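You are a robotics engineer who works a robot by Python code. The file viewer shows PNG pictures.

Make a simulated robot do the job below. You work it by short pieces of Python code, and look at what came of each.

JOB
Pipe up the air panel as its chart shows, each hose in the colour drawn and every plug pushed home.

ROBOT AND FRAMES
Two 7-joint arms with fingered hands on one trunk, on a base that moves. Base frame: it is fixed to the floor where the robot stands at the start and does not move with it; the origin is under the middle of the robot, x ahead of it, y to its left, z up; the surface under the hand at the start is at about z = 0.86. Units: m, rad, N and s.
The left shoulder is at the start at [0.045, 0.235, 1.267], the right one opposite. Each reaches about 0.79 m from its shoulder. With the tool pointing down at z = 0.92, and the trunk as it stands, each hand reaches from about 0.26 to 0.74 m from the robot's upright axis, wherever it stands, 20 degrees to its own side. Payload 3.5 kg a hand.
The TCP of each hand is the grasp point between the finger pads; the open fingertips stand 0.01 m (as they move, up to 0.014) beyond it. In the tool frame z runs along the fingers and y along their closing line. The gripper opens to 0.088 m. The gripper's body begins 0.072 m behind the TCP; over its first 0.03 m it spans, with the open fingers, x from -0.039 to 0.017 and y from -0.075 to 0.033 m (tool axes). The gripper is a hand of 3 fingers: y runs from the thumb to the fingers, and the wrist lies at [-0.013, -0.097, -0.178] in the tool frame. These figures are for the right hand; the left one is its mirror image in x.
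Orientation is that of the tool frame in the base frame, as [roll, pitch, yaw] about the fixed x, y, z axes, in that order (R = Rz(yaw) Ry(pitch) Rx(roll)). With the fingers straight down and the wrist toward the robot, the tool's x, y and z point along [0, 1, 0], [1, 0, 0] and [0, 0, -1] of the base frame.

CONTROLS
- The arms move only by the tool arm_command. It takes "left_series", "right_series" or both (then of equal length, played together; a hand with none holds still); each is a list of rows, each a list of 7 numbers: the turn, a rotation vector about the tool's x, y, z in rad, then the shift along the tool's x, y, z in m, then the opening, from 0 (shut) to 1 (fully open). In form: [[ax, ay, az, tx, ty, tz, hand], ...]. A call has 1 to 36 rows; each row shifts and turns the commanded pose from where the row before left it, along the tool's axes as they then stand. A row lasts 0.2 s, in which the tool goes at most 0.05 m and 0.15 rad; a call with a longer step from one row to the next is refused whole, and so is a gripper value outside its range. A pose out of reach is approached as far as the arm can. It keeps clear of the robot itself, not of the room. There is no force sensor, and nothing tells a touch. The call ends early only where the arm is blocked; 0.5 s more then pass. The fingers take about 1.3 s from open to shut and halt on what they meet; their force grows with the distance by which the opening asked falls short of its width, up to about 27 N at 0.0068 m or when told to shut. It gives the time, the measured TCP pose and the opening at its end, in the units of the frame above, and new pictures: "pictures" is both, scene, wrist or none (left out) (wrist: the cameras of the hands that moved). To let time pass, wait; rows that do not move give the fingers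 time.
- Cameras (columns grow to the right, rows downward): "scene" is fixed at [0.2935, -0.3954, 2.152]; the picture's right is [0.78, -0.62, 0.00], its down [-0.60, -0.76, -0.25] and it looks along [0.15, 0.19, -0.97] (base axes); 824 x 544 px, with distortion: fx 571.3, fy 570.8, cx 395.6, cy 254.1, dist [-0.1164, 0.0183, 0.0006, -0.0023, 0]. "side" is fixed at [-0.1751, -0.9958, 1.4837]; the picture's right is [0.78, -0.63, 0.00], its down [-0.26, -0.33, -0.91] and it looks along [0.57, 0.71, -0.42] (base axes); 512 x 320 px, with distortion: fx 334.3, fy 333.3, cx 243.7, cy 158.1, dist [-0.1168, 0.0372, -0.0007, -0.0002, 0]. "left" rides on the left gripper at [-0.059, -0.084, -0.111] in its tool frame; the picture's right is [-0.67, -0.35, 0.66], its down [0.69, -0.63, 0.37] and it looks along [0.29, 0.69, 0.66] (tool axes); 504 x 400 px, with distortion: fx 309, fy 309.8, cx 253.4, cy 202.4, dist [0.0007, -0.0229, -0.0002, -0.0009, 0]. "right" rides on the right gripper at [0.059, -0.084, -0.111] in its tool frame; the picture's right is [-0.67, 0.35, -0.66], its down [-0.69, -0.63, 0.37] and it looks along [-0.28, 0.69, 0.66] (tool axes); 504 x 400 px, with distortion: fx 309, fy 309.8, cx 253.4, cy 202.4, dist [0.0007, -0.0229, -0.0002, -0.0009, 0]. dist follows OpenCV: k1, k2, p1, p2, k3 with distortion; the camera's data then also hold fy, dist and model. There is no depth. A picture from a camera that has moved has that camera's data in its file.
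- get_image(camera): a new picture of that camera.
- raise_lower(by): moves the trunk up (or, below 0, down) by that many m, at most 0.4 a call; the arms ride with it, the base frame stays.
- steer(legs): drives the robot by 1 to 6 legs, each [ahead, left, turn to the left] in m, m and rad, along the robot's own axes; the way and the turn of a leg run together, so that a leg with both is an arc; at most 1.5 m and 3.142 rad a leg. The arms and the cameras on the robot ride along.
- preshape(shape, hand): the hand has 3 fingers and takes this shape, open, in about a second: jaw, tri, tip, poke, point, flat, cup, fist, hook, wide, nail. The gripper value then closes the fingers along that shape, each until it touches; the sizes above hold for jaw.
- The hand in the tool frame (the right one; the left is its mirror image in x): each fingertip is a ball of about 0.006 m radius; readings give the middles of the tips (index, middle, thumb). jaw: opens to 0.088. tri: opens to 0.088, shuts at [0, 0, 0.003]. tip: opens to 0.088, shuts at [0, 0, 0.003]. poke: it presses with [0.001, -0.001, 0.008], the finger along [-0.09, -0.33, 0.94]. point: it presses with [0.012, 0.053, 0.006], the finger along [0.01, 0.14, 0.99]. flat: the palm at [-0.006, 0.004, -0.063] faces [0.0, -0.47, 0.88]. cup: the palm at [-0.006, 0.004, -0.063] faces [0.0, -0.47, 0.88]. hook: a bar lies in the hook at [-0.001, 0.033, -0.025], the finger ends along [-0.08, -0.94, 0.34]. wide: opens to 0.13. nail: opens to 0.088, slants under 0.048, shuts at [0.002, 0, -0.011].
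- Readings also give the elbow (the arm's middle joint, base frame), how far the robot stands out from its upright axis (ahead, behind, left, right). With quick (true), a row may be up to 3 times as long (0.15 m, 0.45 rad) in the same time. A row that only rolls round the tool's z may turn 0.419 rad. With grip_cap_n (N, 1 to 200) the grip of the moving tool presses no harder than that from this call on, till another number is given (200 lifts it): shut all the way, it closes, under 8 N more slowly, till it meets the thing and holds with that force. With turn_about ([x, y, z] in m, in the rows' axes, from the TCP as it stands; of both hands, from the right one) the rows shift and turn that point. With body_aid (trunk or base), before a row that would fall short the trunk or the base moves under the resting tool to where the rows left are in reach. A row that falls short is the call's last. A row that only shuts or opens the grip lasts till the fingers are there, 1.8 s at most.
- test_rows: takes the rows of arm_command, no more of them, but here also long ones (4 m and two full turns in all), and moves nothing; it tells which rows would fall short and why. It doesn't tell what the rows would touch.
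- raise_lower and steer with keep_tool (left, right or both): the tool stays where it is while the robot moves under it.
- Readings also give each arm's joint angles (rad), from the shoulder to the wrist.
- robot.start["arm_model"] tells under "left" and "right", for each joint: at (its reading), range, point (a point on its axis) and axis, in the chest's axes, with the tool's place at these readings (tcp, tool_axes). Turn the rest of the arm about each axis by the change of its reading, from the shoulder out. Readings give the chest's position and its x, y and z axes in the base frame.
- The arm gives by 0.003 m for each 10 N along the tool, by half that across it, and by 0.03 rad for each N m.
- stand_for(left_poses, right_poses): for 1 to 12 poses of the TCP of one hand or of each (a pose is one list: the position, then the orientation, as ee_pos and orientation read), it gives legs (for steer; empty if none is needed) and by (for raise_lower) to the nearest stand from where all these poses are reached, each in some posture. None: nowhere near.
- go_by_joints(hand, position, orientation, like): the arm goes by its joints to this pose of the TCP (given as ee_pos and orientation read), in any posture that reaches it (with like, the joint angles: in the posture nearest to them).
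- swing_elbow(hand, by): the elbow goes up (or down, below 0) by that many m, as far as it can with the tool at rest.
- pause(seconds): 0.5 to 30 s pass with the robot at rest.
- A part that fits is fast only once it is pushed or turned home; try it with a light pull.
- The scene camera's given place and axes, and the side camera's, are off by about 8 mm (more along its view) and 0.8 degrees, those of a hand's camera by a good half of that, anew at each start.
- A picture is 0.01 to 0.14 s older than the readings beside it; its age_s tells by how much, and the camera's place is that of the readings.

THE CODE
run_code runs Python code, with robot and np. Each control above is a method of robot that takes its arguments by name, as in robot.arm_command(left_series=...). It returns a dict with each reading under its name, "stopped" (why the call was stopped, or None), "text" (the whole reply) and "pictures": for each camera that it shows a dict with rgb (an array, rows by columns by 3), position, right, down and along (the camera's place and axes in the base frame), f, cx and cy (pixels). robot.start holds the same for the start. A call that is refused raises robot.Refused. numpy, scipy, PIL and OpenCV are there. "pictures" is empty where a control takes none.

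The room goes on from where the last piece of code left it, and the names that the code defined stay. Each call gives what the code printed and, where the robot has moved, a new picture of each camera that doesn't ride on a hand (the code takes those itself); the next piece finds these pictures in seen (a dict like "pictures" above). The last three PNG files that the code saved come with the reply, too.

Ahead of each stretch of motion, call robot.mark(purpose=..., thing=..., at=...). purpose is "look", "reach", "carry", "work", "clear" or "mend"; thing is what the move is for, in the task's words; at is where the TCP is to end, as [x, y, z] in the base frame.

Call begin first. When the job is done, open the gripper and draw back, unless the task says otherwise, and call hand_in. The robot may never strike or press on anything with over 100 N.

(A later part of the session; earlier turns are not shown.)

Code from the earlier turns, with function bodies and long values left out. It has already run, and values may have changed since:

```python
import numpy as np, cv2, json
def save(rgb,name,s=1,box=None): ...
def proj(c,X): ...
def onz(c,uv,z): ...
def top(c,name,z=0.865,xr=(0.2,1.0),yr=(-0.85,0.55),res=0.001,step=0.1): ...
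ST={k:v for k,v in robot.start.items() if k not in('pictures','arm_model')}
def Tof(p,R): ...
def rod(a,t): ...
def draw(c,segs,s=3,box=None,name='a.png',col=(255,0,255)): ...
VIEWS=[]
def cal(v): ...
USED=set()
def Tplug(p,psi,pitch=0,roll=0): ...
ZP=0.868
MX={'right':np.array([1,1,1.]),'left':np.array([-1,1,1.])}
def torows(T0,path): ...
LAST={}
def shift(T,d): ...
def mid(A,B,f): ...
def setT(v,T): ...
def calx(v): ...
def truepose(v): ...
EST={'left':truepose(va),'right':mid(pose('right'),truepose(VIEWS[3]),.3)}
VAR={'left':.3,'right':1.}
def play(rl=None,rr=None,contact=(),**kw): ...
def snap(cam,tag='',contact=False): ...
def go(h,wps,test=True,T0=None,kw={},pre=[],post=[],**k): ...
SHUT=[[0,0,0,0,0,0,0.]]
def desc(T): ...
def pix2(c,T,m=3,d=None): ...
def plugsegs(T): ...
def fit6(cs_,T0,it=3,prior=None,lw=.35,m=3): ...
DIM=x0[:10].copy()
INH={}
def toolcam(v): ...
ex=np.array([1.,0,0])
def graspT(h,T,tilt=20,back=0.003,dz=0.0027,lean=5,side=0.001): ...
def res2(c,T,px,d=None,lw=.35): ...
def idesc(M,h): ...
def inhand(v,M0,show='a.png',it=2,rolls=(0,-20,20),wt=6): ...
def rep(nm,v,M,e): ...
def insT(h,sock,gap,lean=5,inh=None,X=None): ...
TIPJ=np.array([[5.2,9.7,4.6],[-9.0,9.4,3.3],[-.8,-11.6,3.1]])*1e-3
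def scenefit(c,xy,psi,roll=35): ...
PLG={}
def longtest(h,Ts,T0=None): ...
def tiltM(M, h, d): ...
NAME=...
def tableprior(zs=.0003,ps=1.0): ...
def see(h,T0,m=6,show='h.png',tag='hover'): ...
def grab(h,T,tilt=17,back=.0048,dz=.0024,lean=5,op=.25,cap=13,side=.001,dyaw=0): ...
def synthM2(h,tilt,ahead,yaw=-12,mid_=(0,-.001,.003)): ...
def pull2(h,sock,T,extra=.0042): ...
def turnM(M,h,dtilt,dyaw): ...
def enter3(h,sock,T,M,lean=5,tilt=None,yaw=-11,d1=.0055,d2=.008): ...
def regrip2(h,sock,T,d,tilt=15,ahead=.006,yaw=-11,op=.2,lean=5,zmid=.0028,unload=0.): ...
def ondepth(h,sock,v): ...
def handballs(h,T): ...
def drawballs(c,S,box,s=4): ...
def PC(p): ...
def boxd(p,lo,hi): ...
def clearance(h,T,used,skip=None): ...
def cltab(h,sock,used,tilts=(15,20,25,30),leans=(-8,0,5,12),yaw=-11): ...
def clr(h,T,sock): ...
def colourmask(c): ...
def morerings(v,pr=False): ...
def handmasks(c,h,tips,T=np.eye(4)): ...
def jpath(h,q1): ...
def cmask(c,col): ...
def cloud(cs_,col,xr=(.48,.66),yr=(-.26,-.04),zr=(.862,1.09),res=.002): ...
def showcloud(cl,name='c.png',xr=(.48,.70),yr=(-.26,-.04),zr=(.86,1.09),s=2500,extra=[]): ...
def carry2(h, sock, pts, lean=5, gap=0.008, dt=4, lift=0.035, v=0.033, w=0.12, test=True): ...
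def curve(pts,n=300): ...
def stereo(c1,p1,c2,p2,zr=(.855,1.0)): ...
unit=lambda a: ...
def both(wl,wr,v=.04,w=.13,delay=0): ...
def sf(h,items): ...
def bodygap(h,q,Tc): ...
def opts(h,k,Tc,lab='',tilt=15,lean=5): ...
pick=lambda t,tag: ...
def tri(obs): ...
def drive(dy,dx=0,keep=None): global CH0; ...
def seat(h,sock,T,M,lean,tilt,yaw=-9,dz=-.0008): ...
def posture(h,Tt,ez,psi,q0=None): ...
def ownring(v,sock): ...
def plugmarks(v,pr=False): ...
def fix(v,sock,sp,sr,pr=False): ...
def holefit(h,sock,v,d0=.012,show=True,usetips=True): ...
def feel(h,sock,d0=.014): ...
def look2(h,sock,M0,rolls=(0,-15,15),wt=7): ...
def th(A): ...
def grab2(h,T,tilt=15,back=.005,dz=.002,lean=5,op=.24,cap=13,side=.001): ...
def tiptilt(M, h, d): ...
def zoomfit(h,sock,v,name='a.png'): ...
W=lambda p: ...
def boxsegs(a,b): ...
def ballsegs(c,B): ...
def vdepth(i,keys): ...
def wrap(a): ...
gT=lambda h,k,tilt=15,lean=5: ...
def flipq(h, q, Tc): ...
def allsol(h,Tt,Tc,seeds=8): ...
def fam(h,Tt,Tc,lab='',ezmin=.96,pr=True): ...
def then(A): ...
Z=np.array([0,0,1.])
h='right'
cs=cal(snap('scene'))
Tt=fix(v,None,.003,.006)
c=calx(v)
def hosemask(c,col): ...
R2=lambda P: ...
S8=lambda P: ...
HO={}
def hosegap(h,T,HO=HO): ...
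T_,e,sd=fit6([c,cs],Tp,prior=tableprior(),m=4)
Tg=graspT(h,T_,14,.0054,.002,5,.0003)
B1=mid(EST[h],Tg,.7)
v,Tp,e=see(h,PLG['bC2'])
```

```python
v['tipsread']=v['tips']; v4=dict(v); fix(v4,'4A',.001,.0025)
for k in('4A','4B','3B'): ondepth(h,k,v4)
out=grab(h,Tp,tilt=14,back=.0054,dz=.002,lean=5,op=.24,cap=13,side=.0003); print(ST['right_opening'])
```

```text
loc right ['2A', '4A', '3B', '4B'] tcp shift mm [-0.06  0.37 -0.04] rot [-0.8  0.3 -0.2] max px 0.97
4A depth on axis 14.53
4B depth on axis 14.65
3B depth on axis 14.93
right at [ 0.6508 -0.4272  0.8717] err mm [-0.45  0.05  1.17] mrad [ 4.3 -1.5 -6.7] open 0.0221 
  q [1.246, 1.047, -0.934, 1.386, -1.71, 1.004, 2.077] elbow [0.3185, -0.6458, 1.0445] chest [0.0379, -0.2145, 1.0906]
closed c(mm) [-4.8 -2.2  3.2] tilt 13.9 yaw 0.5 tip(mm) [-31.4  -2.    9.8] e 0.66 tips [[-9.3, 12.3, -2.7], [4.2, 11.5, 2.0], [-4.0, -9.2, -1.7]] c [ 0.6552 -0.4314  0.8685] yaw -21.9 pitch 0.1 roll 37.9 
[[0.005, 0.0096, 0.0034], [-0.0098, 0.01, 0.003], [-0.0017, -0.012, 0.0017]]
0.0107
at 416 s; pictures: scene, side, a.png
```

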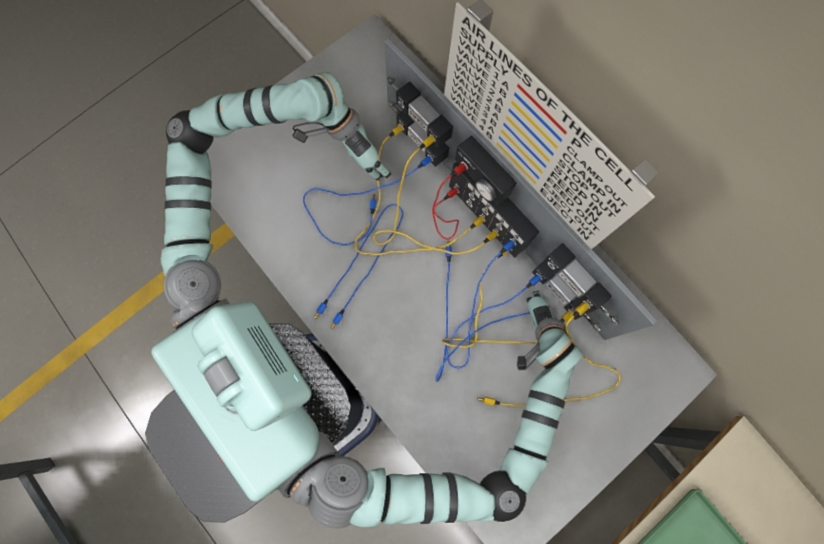

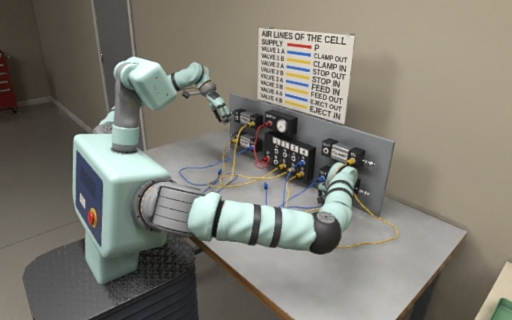

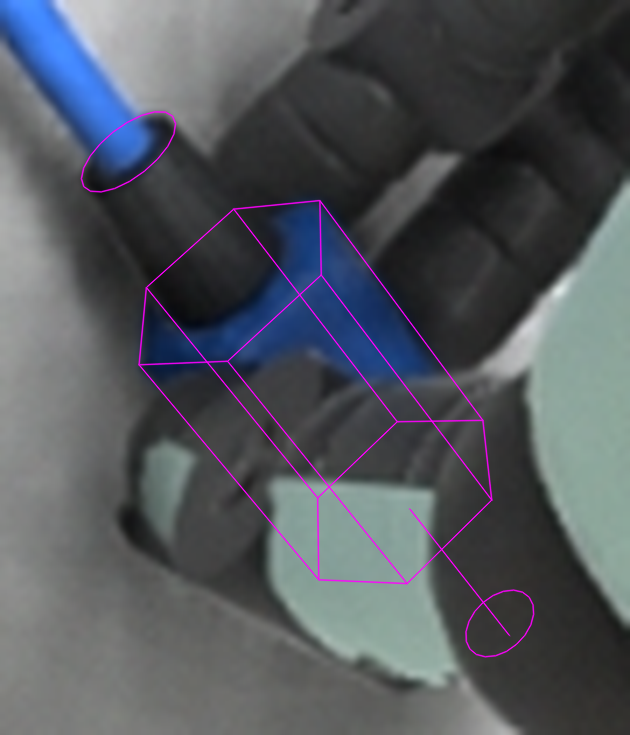

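```python
sock='CO'; A=EST[h].copy()
robot.mark(purpose='carry',thing='blue hose plug to '+NAME[sock],at=list(insT(h,sock,.008)[:3,3]))
r=go(h,[(shift(A,[-.003,.001,.015]),0,.6),(shift(A,[-.03,.004,.05]),0)],v=.02,blend=.5)
def chk(h,M0,tag='lifted'):
    v1=snap(h,tag); v1['tipsread']=v1['tips']; v1['tips']=TIPJ*MX[h]; v2=dict(v1,tips=.5*(v1['tips']+v1['tipsread']))
    Mh,e,sd=inhand(v2,M0,'a.png',rolls=(0,-15,15),wt=7); rep('in hand',v2,Mh,e); print('opening',ST[h+'_opening']); save(v1['rgb'],'w.png'); return Mh
Mh=chk(h,INH[h])
```

```text
right at [ 0.6204 -0.4243  0.9201] err mm [-0.56 -0.87 -0.59] mrad [ 1.2  0.  -4. ] open 0.0099 
  q [1.279, 1.162, -0.909, 1.574, -1.738, 1.056, 2.211] elbow [0.3021, -0.6677, 1.0683] chest [0.038, -0.2146, 1.0905]
in hand c(mm) [-5.5 -2.   4.8] tilt 17.6 yaw -1.4 tip(mm) [-31.6  -2.7  13.1] e 0.67 tips [[-10.6, 11.6, -1.5], [3.3, 11.2, 3.5], [-4.8, -10.4, -0.5]] c [ 0.6262 -0.4276  0.9169] yaw -23.5 pitch -3.7 roll 34.0 
opening 0.0099
at 417 s; pictures: scene, side, a.png, w.png
```

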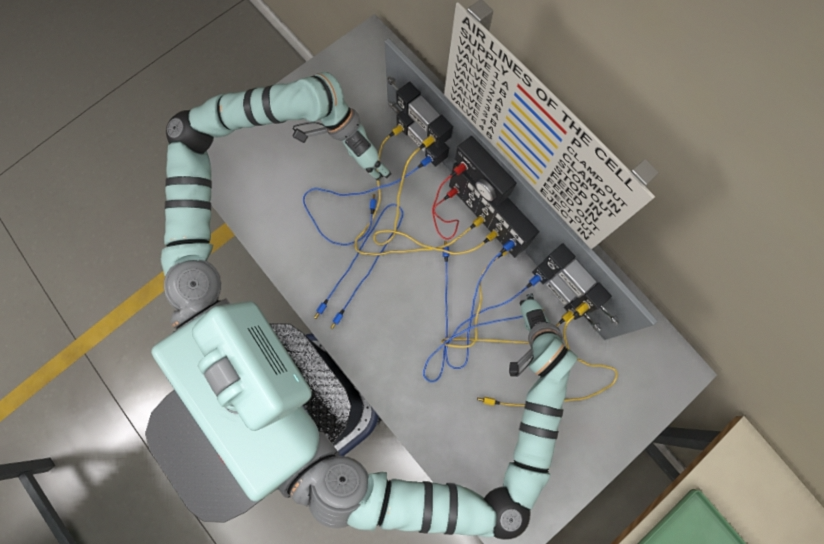

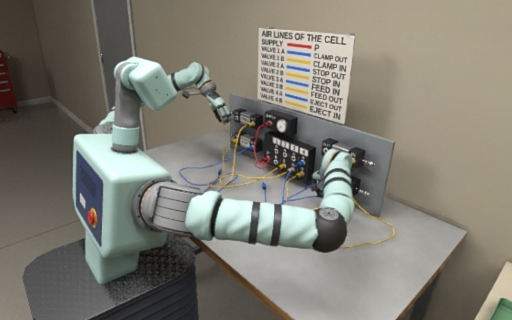

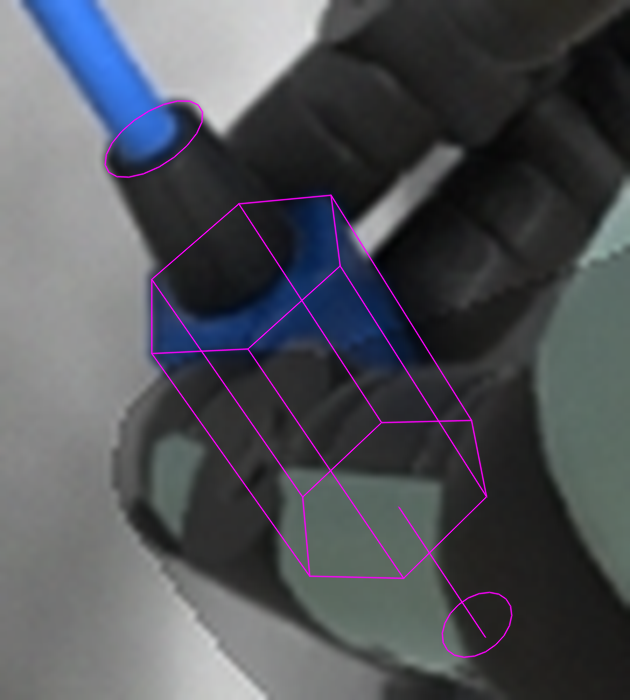

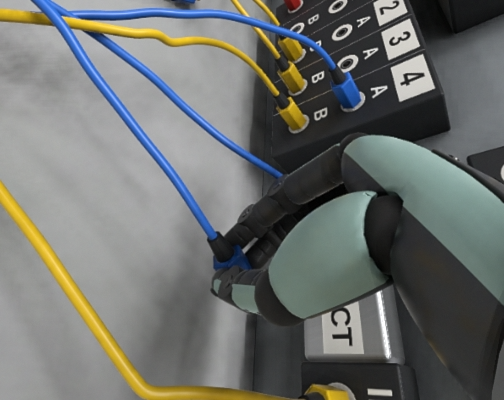

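```python
Tq=EST[h]@Mh; Tl=Tplug(np.array([Tq[0,3],Tq[1,3],ZP]),np.arctan2(Tq[1,0],Tq[0,0]),0,np.radians(35))
Tg=graspT(h,Tl,9.5,.0054,.002,5,.0003); print(clr(h,Tg,None),hosegap(h,Tg))
robot.mark(purpose='mend',thing='blue hose plug',at=list(Tg[:3,3]))
Td=EST[h].copy(); Td[2,3]=ZP+.0042
Td=mid(Td,Tg,.3); Td[2,3]=ZP+.004
go(h,[(shift(Td,[0,0,.008]),0),(Td,0,.4)],v=.02,blend=.4,post=[[0,0,0,0,0,0,.22]])
go(h,[(Tg,.22)],v=.008,w=.05)
v=snap(h,'open'); c=calx(v); c['occ'],_=handmasks(toolcam(v),h,v['tips'])
T_,e,sd=fit6([c],Tl,prior=tableprior(),m=5); print(desc(T_),e,idesc(np.linalg.inv(EST[h])@T_,h)); print(ST['right_fingertips'])
uu=proj(c,T_[:3,3])[0].astype(int); draw(c,plugsegs(T_),7,(uu[0]-50,uu[1]-55,uu[0]+50,uu[1]+50),'a.png')
```

```text
plugs 22 cyl 42 back 78 EI 9 CI -7 EO 14
right at [ 0.6223 -0.4241  0.8737] err mm [ 1.26 -0.05  1.17] mrad [ 5.6 -5.8  1.2] open 0.0184 
  q [1.199, 1.115, -0.918, 1.534, -1.731, 0.984, 2.178] elbow [0.3022, -0.6623, 1.0445] chest [0.038, -0.2146, 1.0905]
right at [ 0.6205 -0.4243  0.8724] err mm [-0.91  0.92  1.87] mrad [ 2.9 -1.1 -1.7] open 0.0189 
  q [1.211, 1.101, -0.922, 1.485, -1.691, 1.031, 2.147] elbow [0.305, -0.661, 1.0459] chest [0.0375, -0.2144, 1.0906]
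c [ 0.6316 -0.4258  0.8685] yaw -31.4 pitch -0.4 roll 7.9 tip [ 0.6549 -0.4401  0.8683] 0.8196111201896595 c(mm) [-9.   3.2  4.1] tilt 9.2 yaw -7.9 tip(mm) [-35.7  -0.5   8.4]
[[0.0047, 0.0166, 0.004], [-0.0093, 0.016, 0.003], [-0.001, -0.0157, 0.0015]]
at 421 s; pictures: scene, side, a.png
```

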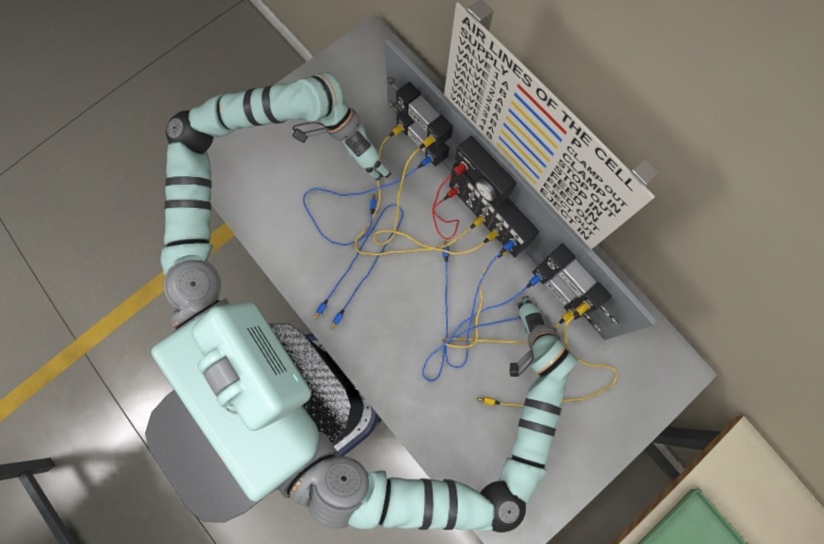

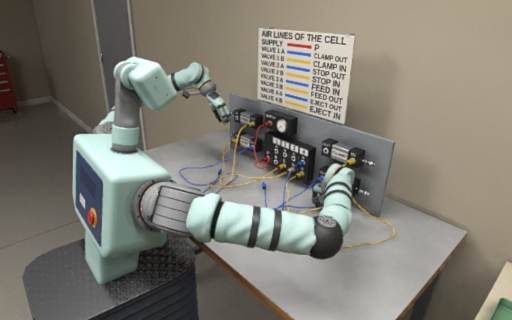

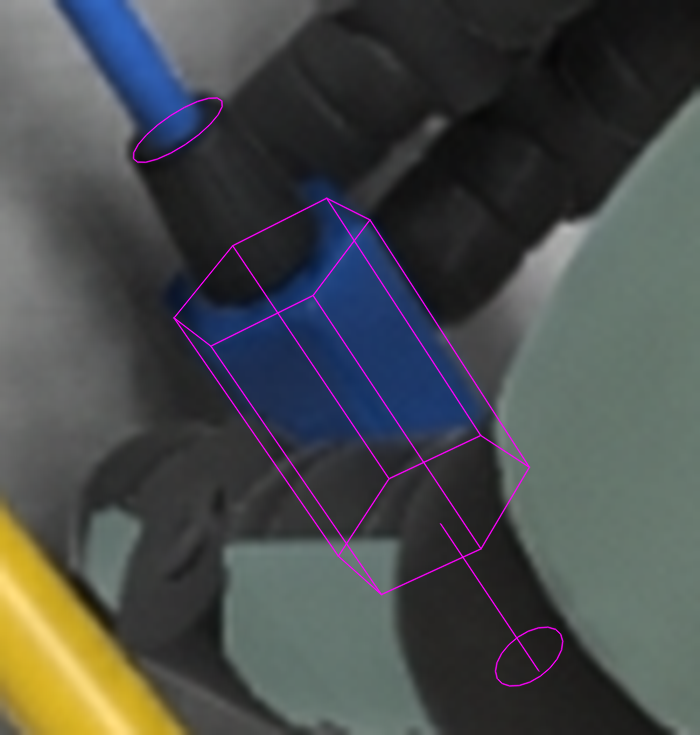

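```python
print(DIM)
setT(v,mid(v['Tread'],v['Tcam'],.5)); Th=truepose(v); print(Th[:3,3],EST[h][:3,3]); c=calx(v); c['occ'],c['nolum']=handmasks(toolcam(v),h,v['tips'])
def softprior(Tq): return np.r_[np.full(9,(Tq[2,3]-.8695)/.001),np.full(4,np.degrees(Tq[2,0])/3)]
res=[]
for ro in(0,15,30,45):
    for dx in(0,-.003):
        Tq,e,sd=fit6([c],shift(T_,T_[:3,0]*dx+[0,0,.001])@Tof([0,0,0],rod(ex,np.radians(ro))),prior=softprior,m=6); cost=np.sum(np.sqrt(1+res2(c,Tq,pix2(c,T_,7))**2)); res.append((cost,Tq,e))
res.sort(key=lambda t:t[0])
for cost,Tq,e in res[:4]: print('%.0f'%cost,desc(Tq),'%.2f'%e,idesc(np.linalg.inv(Th)@Tq,h))
Tq=res[0][1]; c2=dict(c); c2['rgb']=np.clip(c['rgb']*2,0,255); draw(c2,plugsegs(Tq),7,(uu[0]-50,uu[1]-55,uu[0]+50,uu[1]+50),'a.png')
```

```text
[24.9129 13.7705  2.8479 14.8805 11.1052  5.0001  3.5389  1.1079  2.2313  1.5397]
[ 0.6217 -0.4252  0.8713] [ 0.6215 -0.4252  0.8708]
6359 c [ 0.6296 -0.4253  0.8695] yaw -24.0 pitch -7.9 roll 8.8 tip [ 0.6543 -0.4363  0.8657] 0.54 c(mm) [-6.8  2.9  3.2] tilt 17.3 yaw -1.2 tip(mm) [-32.9   2.3  11.4]
6363 c [ 0.6298 -0.4251  0.8693] yaw -23.9 pitch -7.7 roll 9.6 tip [ 0.6546 -0.4361  0.8656] 0.55 c(mm) [-7.   3.1  3.5] tilt 17.1 yaw -1.1 tip(mm) [-33.1   2.5  11.5]
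6364 c [ 0.6294 -0.4254  0.8697] yaw -23.8 pitch -7.8 roll 9.6 tip [ 0.6542 -0.4363  0.866 ] 0.55 c(mm) [-6.7  2.7  3. ] tilt 17.3 yaw -1.0 tip(mm) [-32.8   2.2  11.1]
6365 c [ 0.629  -0.4256  0.8699] yaw -24.0 pitch -8.0 roll 8.1 tip [ 0.6538 -0.4366  0.8661] 0.55 c(mm) [-6.6  2.4  2.7] tilt 17.4 yaw -1.2 tip(mm) [-32.6   1.8  10.9]
at 421 s; pictures: a.png
```

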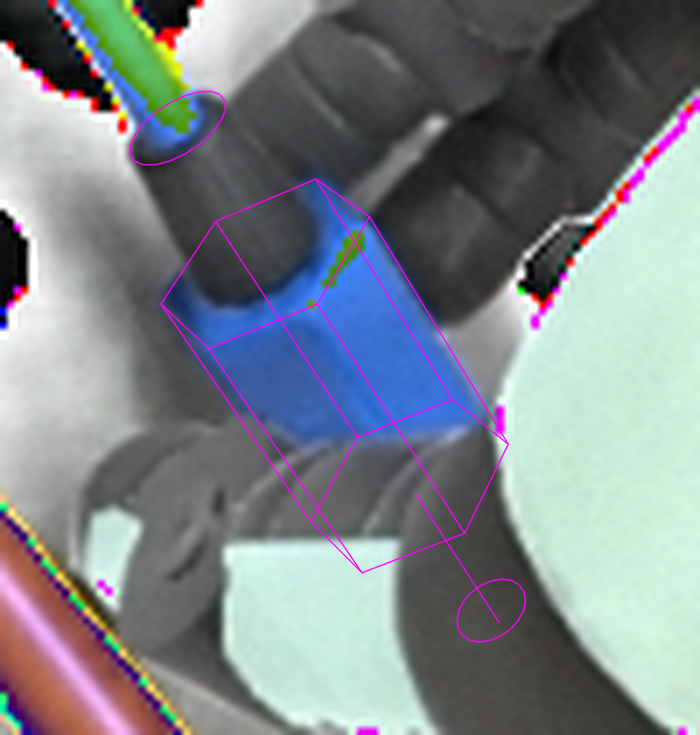

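```python
axp=unit(Tq[:3,0]*[1,1,0]); yy=unit(EST[h][:3,1]*[1,1,0])
rows=torows(EST[h],[(shift(EST[h],axp*.0017+yy*.002+Z*.0003),.22)])
play(rr=rows,contact=(h,)); play(rr=SHUT,contact=(h,),grip_cap_n=13)
M0=np.linalg.inv(EST[h])@Tq; M0[1,3]=-.001
Mh=chk(h,M0,'closed'); print(ST['right_fingertips'])
```

```text
in hand c(mm) [-6.1 -1.4  0.7] tilt 18.9 yaw -1.8 tip(mm) [-31.9  -2.3   9.5] e 0.64 tips [[-9.8, 10.5, -5.6], [3.2, 11.4, -0.2], [-4.4, -9.6, -4.3]] c [ 0.6289 -0.4281  0.8713] yaw -24.5 pitch -9.5 roll 12.3 
opening 0.008
[[0.0047, 0.008, 0.0028], [-0.0092, 0.0103, 0.0026], [-0.0002, -0.0108, 0.0018]]
at 423 s; pictures: scene, side, a.png, w.png
```

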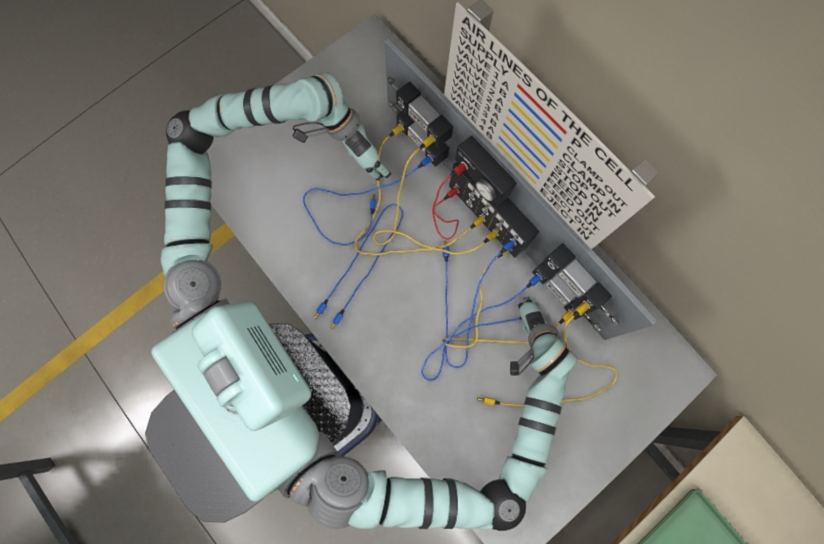

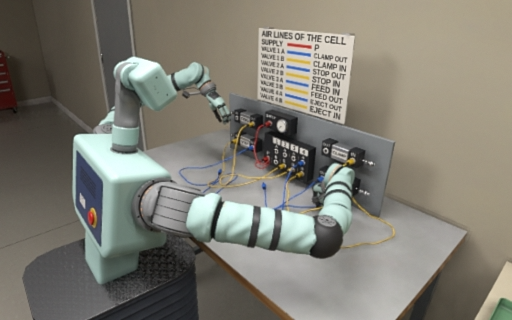

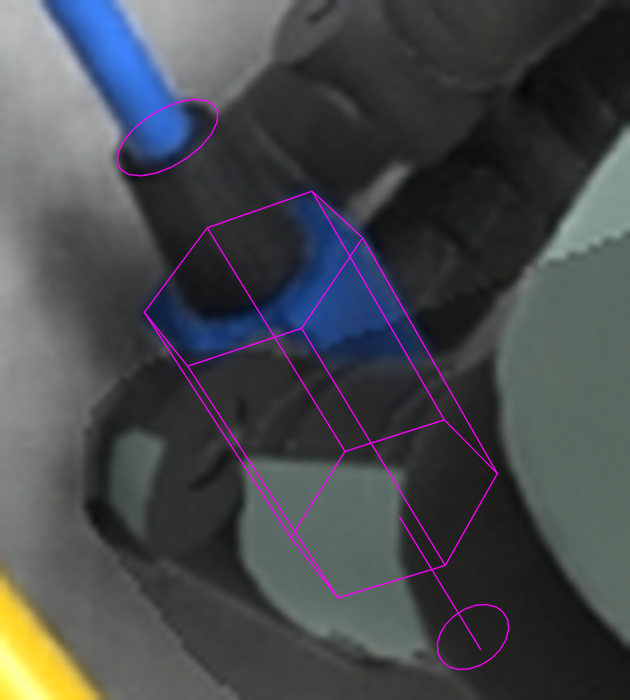

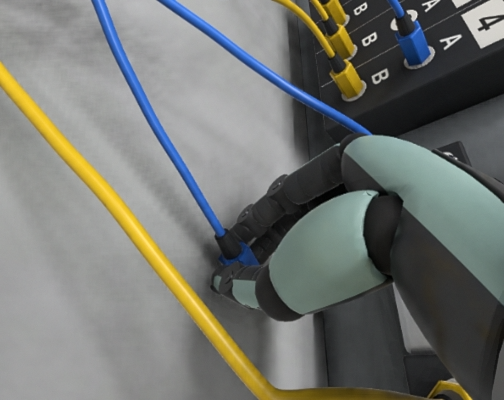

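```python
INH[h]=Mh
pts=[(.1,np.array([.605,-.425,.955]),.9),(.7,np.array([.595,-.395,1.03]),1),(1,lambda p:p+[-.028,0,0],.7)]
Mx=carry2(h,sock,pts,lean=5,dt=-3,lift=.025)
v,T,M=look2(h,sock,INH[h]); print(ST['right_opening'])
```

```text
clear: [['plugs', '38'], ['plugs', '73'], ['cyl', '57'], ['cyl', '29']]
right at [ 0.644  -0.3746  1.0435] err mm [ 0.19 -0.15 -1.09] mrad [-2.2  4.5  1.1] open 0.0079 
  q [1.651, 0.967, -0.953, 1.129, -1.552, 1.562, 1.497] elbow [0.3576, -0.5999, 1.1319] chest [0.0378, -0.2152, 1.0908]
loc right ['1A', '1B', '2A', '3A', 'CO'] tcp shift mm [-0.08  0.62 -0.26] rot [-0.9  0.1  0.1] max px 0.08
in hand c(mm) [-5.4 -1.5  1.5] tilt 26.1 yaw -1.4 tip(mm) [-29.9  -2.2  13.5] e 0.84 tips [[-8.2, 11.0, -5.9], [3.7, 11.4, 1.3], [-3.7, -9.8, -4.3]] c [ 0.65   -0.3755  1.044 ] yaw 2.9 pitch -10.3 roll 11.0 
CO: tip depth -8.2 right -1.3 up -6.9 mm | axis right -1.2 up -10.2 deg
0.0079
at 425 s; pictures: scene, side, a.png, w.png
```

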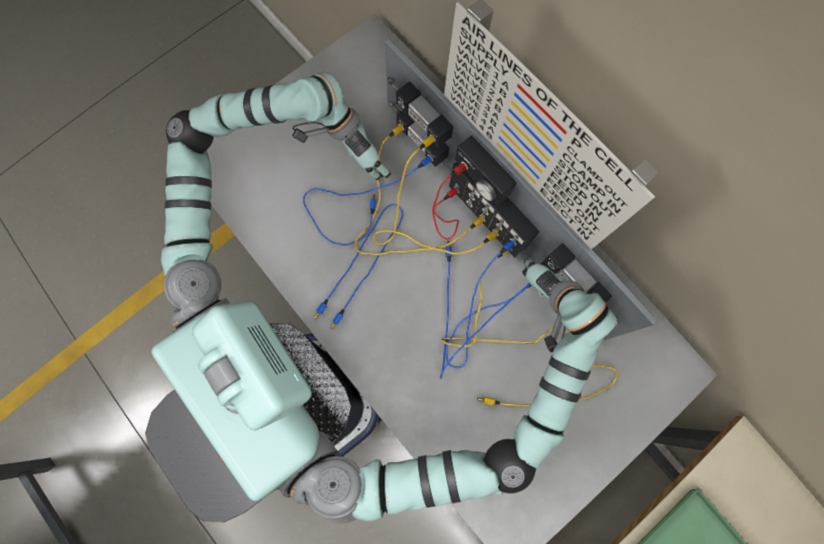

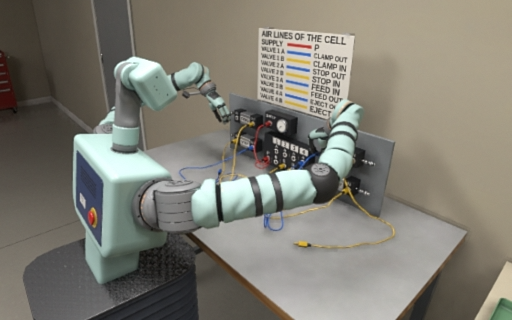

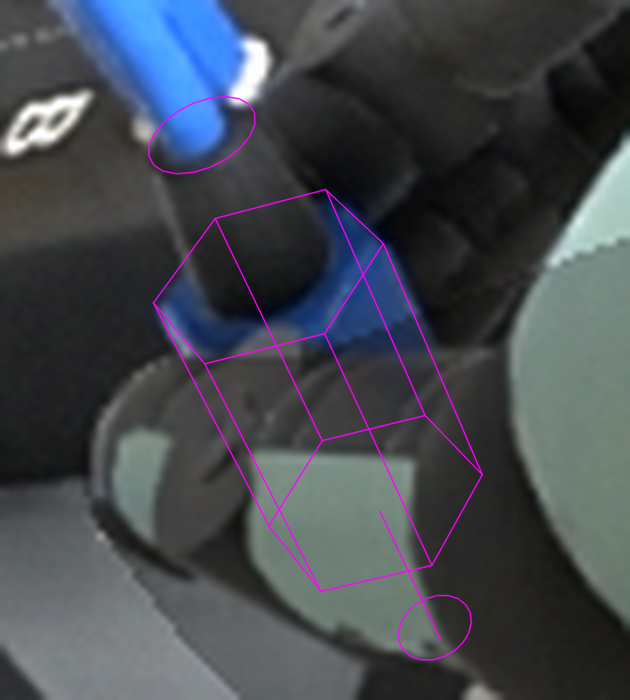

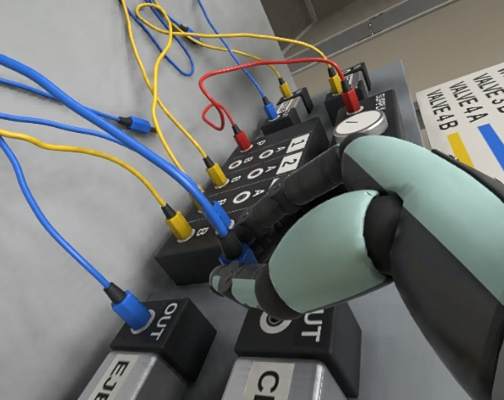

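```python
INH[h]=M; EST[h]=T; VAR[h]=.1
Ti=insT(h,sock,.0035,5,tiltM(M,h,1.5)); print(longtest(h,[Ti,insT(h,sock,-.024,5,turnM(M,h,0,-9))]))
go(h,[(Ti,0)],v=.008,w=.07)
v,T,M=look2(h,sock,M); print(ST['right_opening'])
```

```text
every row is in reach
right at [ 0.6478 -0.3752  1.0428] err mm [-0.75 -0.96 -2.07] mrad [ 1.9  2.5 -4.7] open 0.008 
  q [1.545, 1.049, -0.869, 1.351, -1.587, 1.319, 1.606] elbow [0.3402, -0.6264, 1.1131] chest [0.0376, -0.2154, 1.0908]
loc right ['1A', '1B', '2A', '3A', 'CO'] tcp shift mm [-0.27  0.44  0.23] rot [2.3 0.3 0. ] max px 0.09
in hand c(mm) [-6.1 -1.6  0.9] tilt 22.6 yaw -2.7 tip(mm) [-31.3  -2.9  11.4] e 0.73 tips [[-9.3, 11.0, -6.2], [3.1, 11.6, 0.3], [-4.1, -9.7, -5.0]] c [ 0.6544 -0.3759  1.0465] yaw -0.1 pitch 4.8 roll 16.3 
CO: tip depth -3.7 right 0.8 up 3.2 mm | axis right 1.7 up 4.8 deg
0.008
at 427 s; pictures: scene, side, a.png, w.png
```

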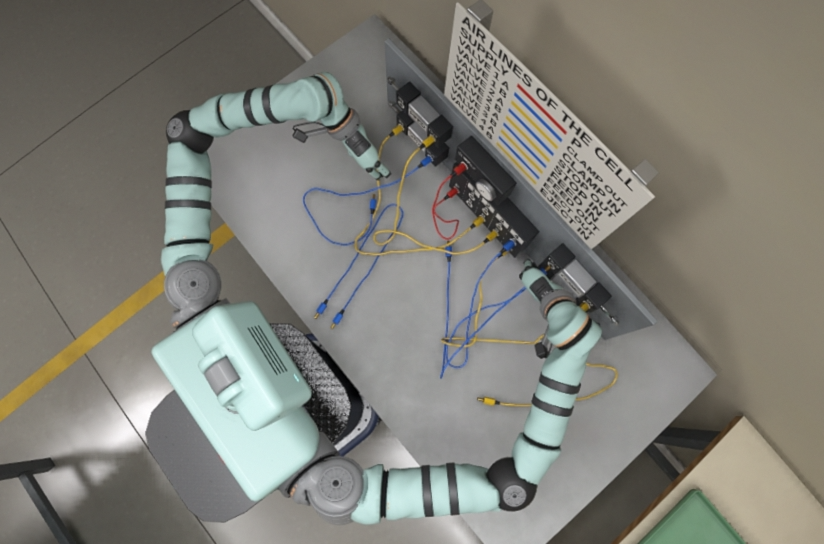

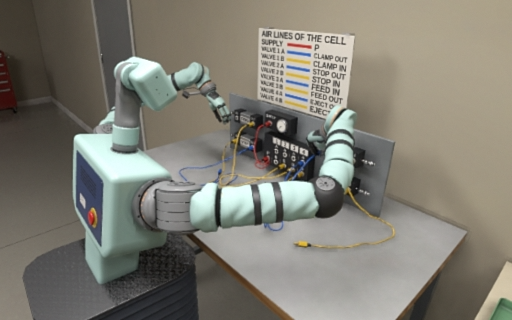

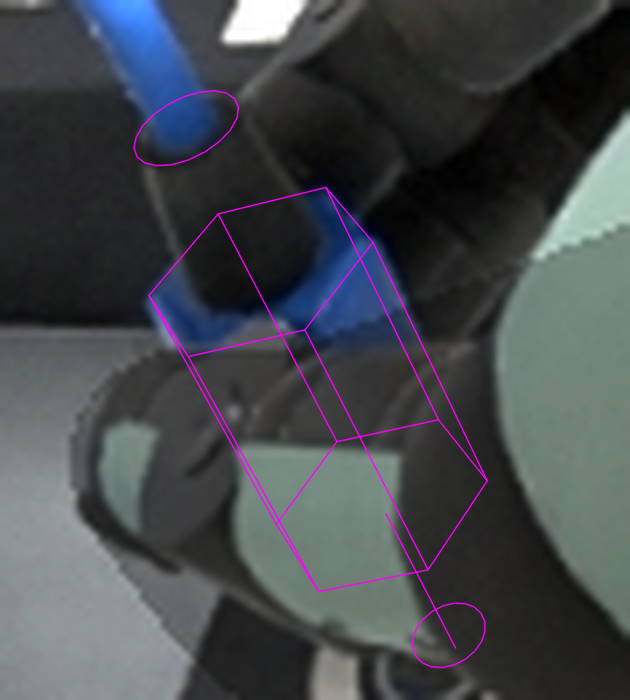

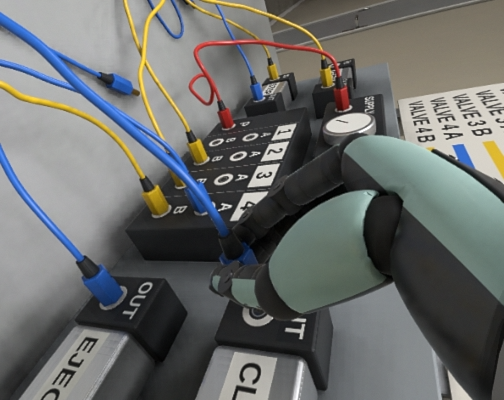

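```python
Mavg=INH[h].copy(); a1,a2=INH[h][:3,0],M[:3,0]; am=unit(.4*a1+.6*a2); Rr=rod(unit(np.cross(a2,am)),np.arcsin(np.linalg.norm(np.cross(a2,am))))
Mavg=Tof(.4*INH[h][:3,3]+.6*M[:3,3],Rr@M[:3,:3]); print(idesc(Mavg,h))
v,T,M,d=seat(h,sock,T,Mavg,5,None,yaw=-9); print(ST['right_opening']); zoomfit(h,sock,v)
```

```text
c(mm) [-5.8 -1.6  1.1] tilt 24.0 yaw -2.2 tip(mm) [-30.7  -2.6  12.2]
aim c(mm) [-5.7 -2.1  1.1] tilt 24.0 yaw -9.0 tip(mm) [-30.4  -6.4  12.1]
loc right ['1A', '1B', '2A', '3A'] tcp shift mm [0.51 0.55 0.12] rot [-1.4 -0.8 -1.7] max px 0.04
hand vs command: depth 0.4 right 0.0 up 0.4 mm [-1.8  0.  -3. ]
CO in bore: depth 7.4 axis right 0.8 up -1.0 deg | centre right 0.1 up 0.3 mm | e 0.73
c(mm) [-4.8 -2.   0.8] tilt 24.9 yaw -9.7 tip(mm) [-29.3  -6.6  12.1] | tips (along,right,up) [[-9.4, -9.2, -5.1], [3.8, -10.8, 0.6], [-4.0, 8.9, -5.2]] TCP to face 24.9
loc right ['2A', '3A', '4B', 'EO'] tcp shift mm [-0.08  1.19  0.12] rot [ 0.1  0.4 -0.2] max px 0.30
hand vs command: depth -4.1 right -0.2 up 1.4 mm [-1.6  1.1  1.5]
CO in bore: depth 13.4 axis right -1.4 up -3.9 deg | centre right 0.5 up 0.9 mm | e 0.59
c(mm) [-1.2 -1.  -1.2] tilt 28.0 yaw -8.0 tip(mm) [-25.1  -4.8  11.5] | tips (along,right,up) [[-4.6, -9.3, -7.2], [5.5, -11.4, -0.1], [-3.1, 8.2, -6.9]] TCP to face 14.6
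CO depth on axis 14.50
loc right ['1A', '2A', '3A'] tcp shift mm [ 0.66  0.05 -0.06] rot [-0.9 -0.5 -1.2] max px 0.03
hand vs command: depth 1.9 right 0.8 up -0.4 mm [-3.5 -2.9 -3.4]
CO in bore: depth 14.1 axis right -1.3 up -2.0 deg | centre right 0.5 up 0.5 mm | e 0.70
c(mm) [-4.  -1.3 -0.6] tilt 26.3 yaw -7.7 tip(mm) [-28.2  -5.   11.4] | tips (along,right,up) [[-7.3, -9.8, -5.2], [4.1, -11.3, -0.6], [-3.1, 9.0, -5.5]] TCP to face 16.8
CO depth on axis 14.98
0.007
CO in bore: depth 14.1 axis right -1.3 up -2.0 deg | centre right 0.5 up 0.5 mm | e 0.70
at 431 s; pictures: scene, side, w.png, a.png
```

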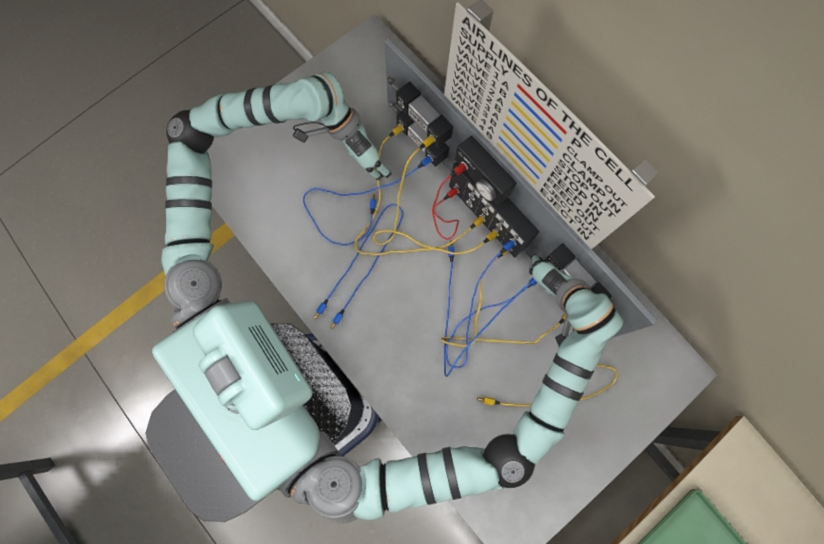

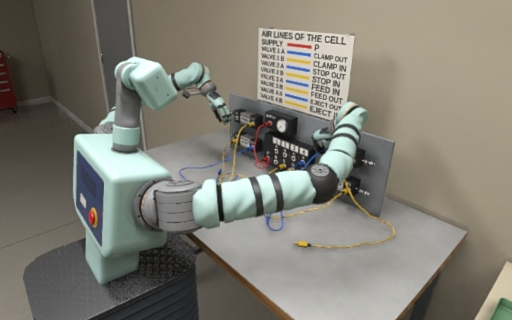

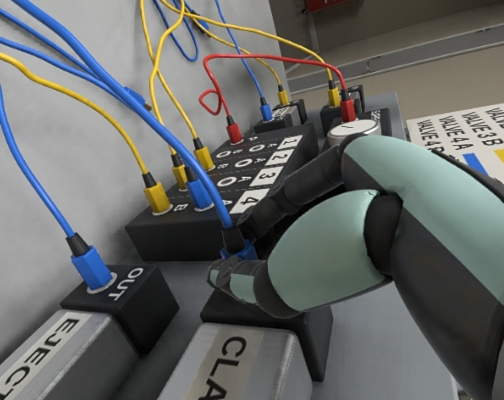

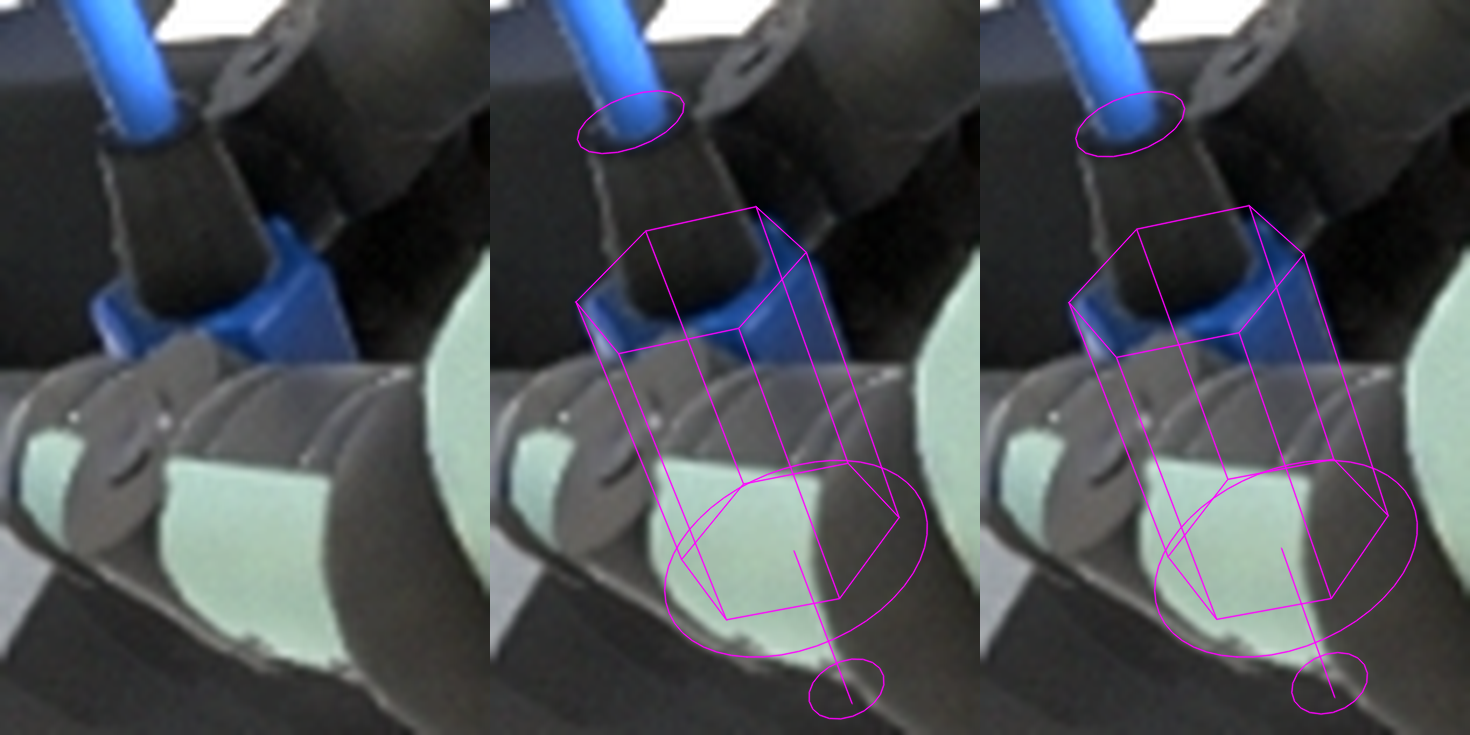

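```python
USED.add('CO'); TCO=T.copy(); vCO=v
cs=cal(snap('scene')); top(cs,'t.png',.868,(.2,.75),(-.75,.15),res=.0006,step=.05)
PLG['yR2b'],e=scenefit(cs,np.ravel(onz(cs,np.array([[488,401.]]),ZP))[:2],122); print(desc(PLG['yR2b']),e)
draw(cs,[],10,(410,150,500,270),'s1.png')
c=calx(vCO); draw(c,[],6,(180,40,370,150),'s2.png')
```

```text
c [ 0.4362 -0.5137  0.8685] yaw 129.7 pitch 0.0 roll 35.0 tip [ 0.4187 -0.4927  0.8685] 0.49950787497692717
at 431 s; pictures: t.png, s1.png, s2.png
```

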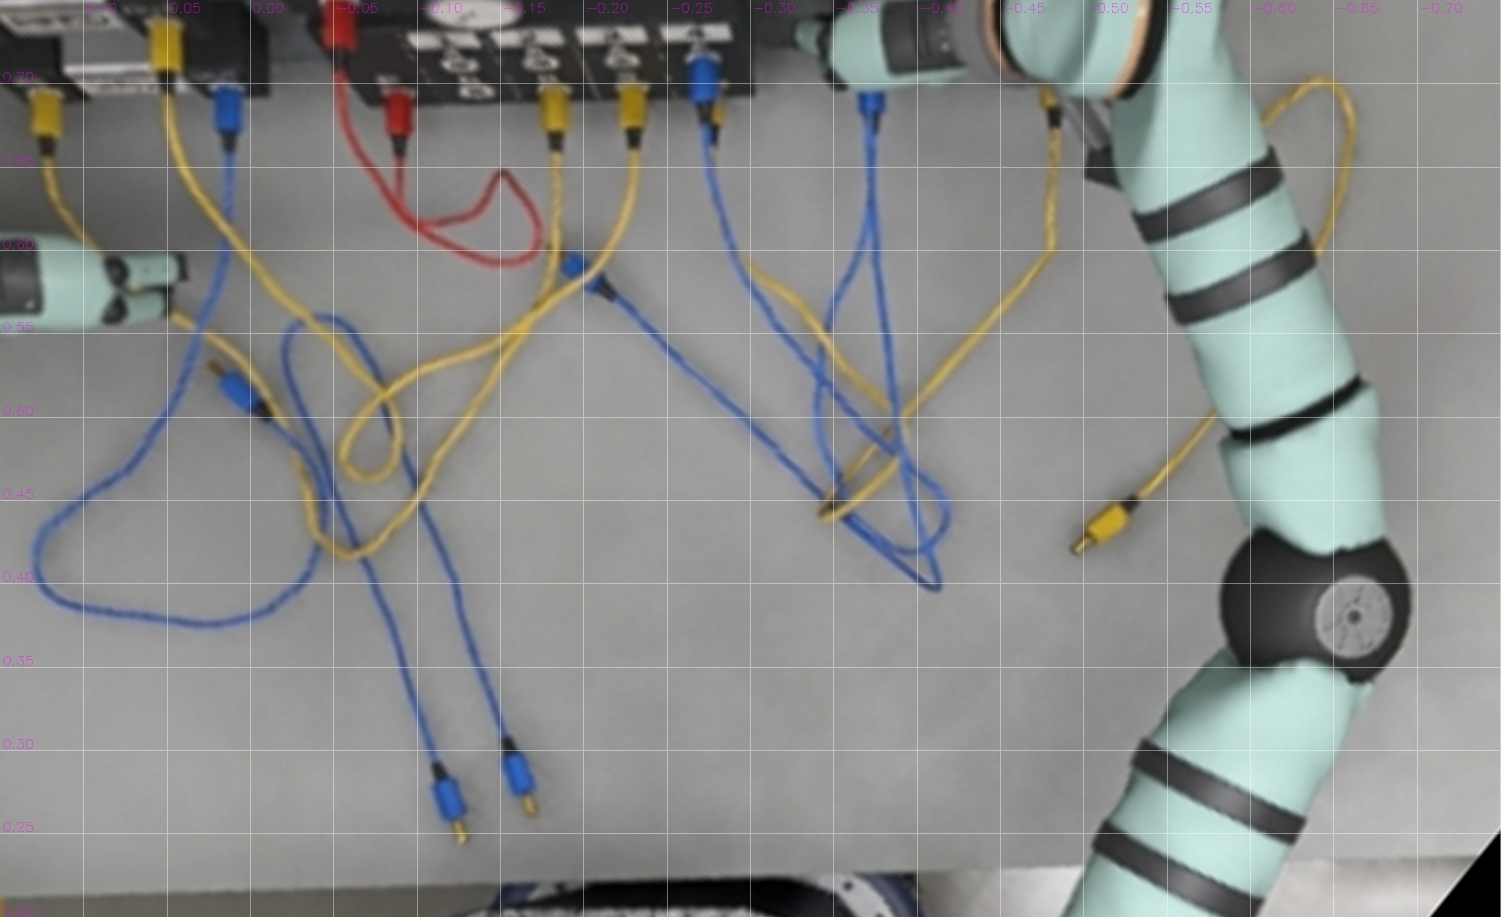

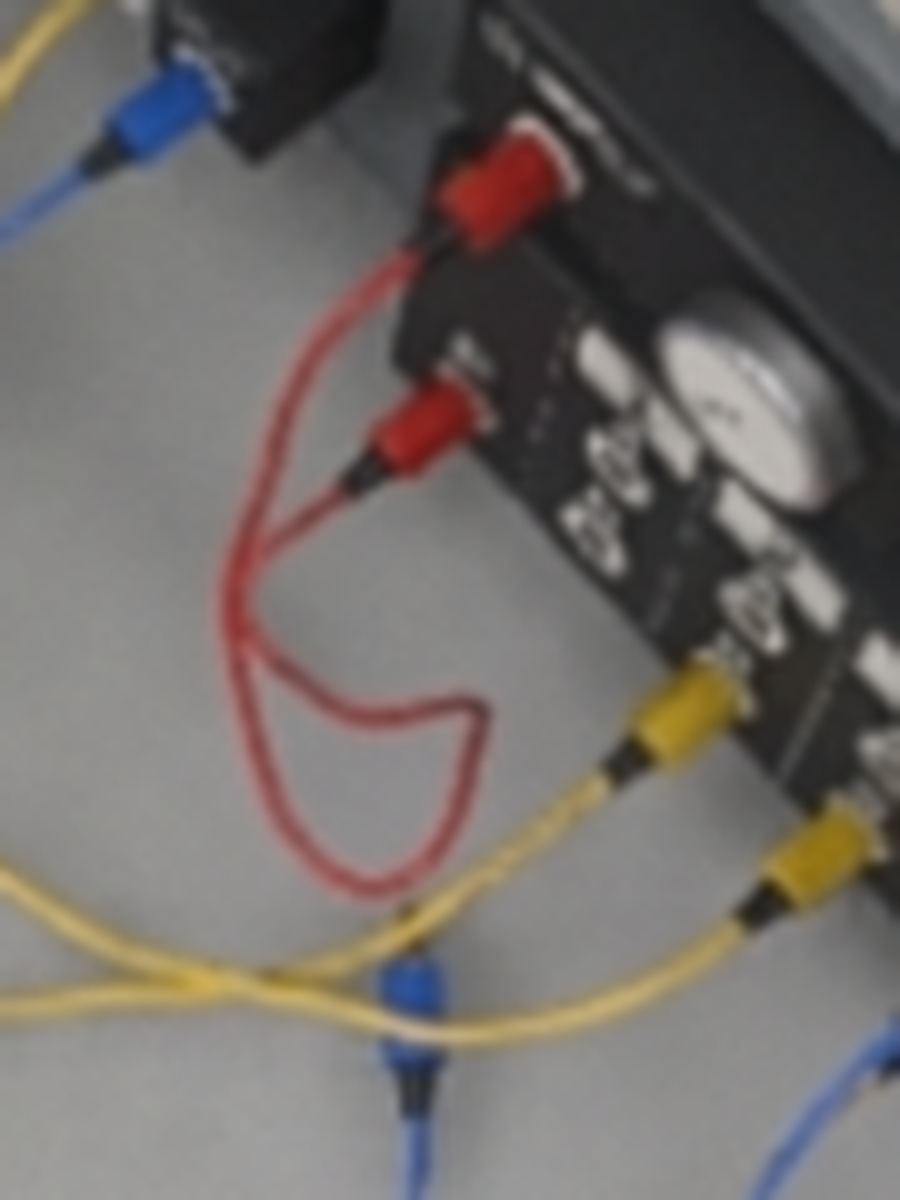

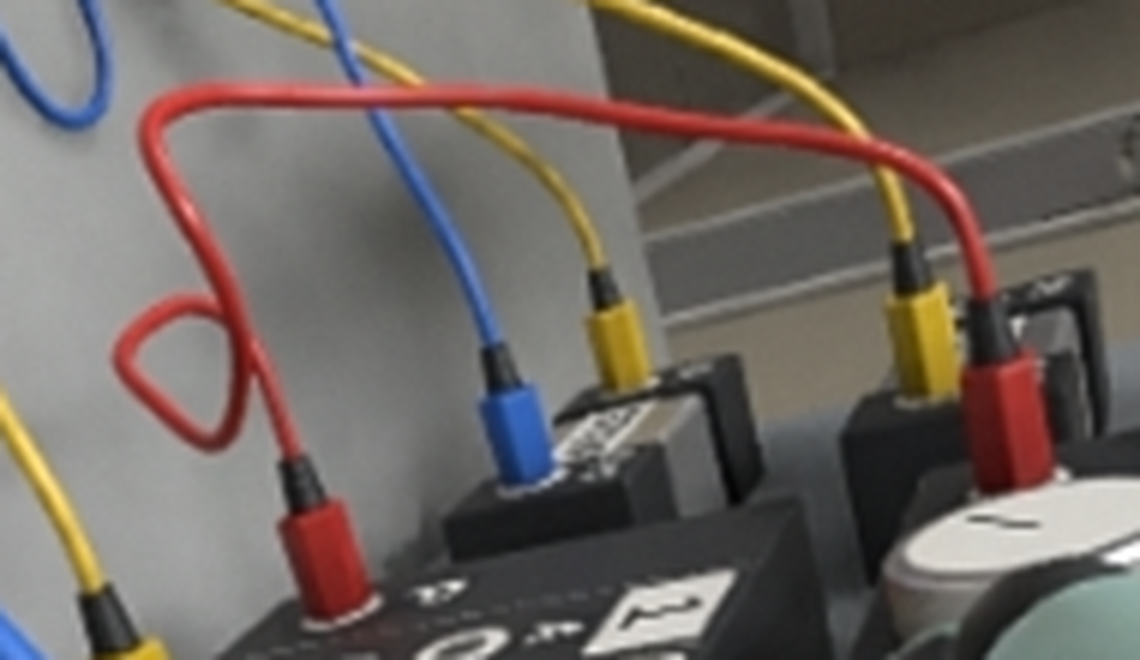

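```python
from scipy.ndimage import map_coordinates
P2=curve([(180+x/6-.42,40+y/6-.42) for x,y in[(985,295),(940,190),(830,140),(600,112),(400,95),(210,95),(152,135),(185,215),(235,310),(243,380),(212,440),(160,405),(120,360),(160,315),(205,305),(250,345),(292,455)]],260)
P1=curve([(410+x/10-.45,150+y/10-.45) for x,y in[(415,260),(320,350),(265,480),(235,600),(250,740),(300,850),(375,890),(440,850),(482,715),(430,712),(360,716),(270,660),(240,600),(275,545),(345,490)]],260)
def rays(c,P):
    A=onz(c,P,.9); d=A-c['position']; d/=np.linalg.norm(d,axis=1)[:,None]; return d*np.sign(d@c['along'])[:,None]
def dtw3(c1,P1,c2,P2):
    d1,d2=rays(c1,P1),rays(c2,P2); b=c2['position']-c1['position']
    N=np.cross(d1[:,None],d2[None]); nn=np.linalg.norm(N,axis=2); D=np.abs(N@b)/nn
    t1=np.einsum('ijk,ijk->ij',np.cross(b,d2)[None].repeat(len(d1),0),N)/nn**2
    A=np.full(D.shape,1e9); A[0,0]=0; n1,n2=D.shape; Cc=(D*1e3)**2
    for i in range(n1):
        for j in range(n2):
            if i or j: A[i,j]=Cc[i,j]+min(A[i-1,j]+.3 if i else 1e9,A[i,j-1]+.3 if j else 1e9,A[i-1,j-1] if i and j else 1e9)
    i,j=n1-1,n2-1; out=[]
    while i or j:
        out.append(np.r_[c1['position']+t1[i,j]*d1[i],D[i,j]]); o=[(A[i-1,j]+.3 if i else 1e9,i-1,j),(A[i,j-1]+.3 if j else 1e9,i,j-1),(A[i-1,j-1] if i and j else 1e9,i-1,j-1)]; _,i,j=min(o)
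    return np.array(out[::-1])
RED=dtw3(cs,P1,calx(vCO),P2); print(np.round(RED[::14],3)); print(np.linalg.norm(np.diff(RED[::7,:3],axis=0),axis=1).sum())
vx=[x for x in VIEWS if x['cam']=='right' and x['tag']=='x'][-1]; draw(calx(vx),[RED[::4,:3]],6,(200,40,360,140),'a.png')
```

```text
[[ 0.64  -0.108  1.073  0.   ]
 [ 0.625 -0.108  1.069  0.001]
 [ 0.613 -0.11   1.058  0.   ]
 [ 0.604 -0.113  1.044  0.   ]
 [ 0.598 -0.116  1.029  0.   ]
 [ 0.593 -0.119  1.014  0.   ]
 [ 0.588 -0.123  0.999  0.   ]
 [ 0.582 -0.13   0.985  0.   ]
 [ 0.576 -0.142  0.974  0.   ]
 [ 0.572 -0.155  0.963  0.   ]
 [ 0.572 -0.167  0.952  0.001]
 [ 0.576 -0.184  0.958  0.   ]
 [ 0.589 -0.189  0.962  0.   ]
 [ 0.603 -0.186  0.963  0.001]
 [ 0.617 -0.178  0.956  0.   ]
 [ 0.625 -0.163  0.936  0.   ]
 [ 0.615 -0.149  0.918  0.   ]
 [ 0.606 -0.135  0.916  0.   ]
 [ 0.605 -0.115  0.909  0.   ]
 [ 0.612 -0.104  0.92   0.   ]
 [ 0.631 -0.103  0.923  0.   ]]
0.3724058912919302
at 431 s; pictures: a.png
```

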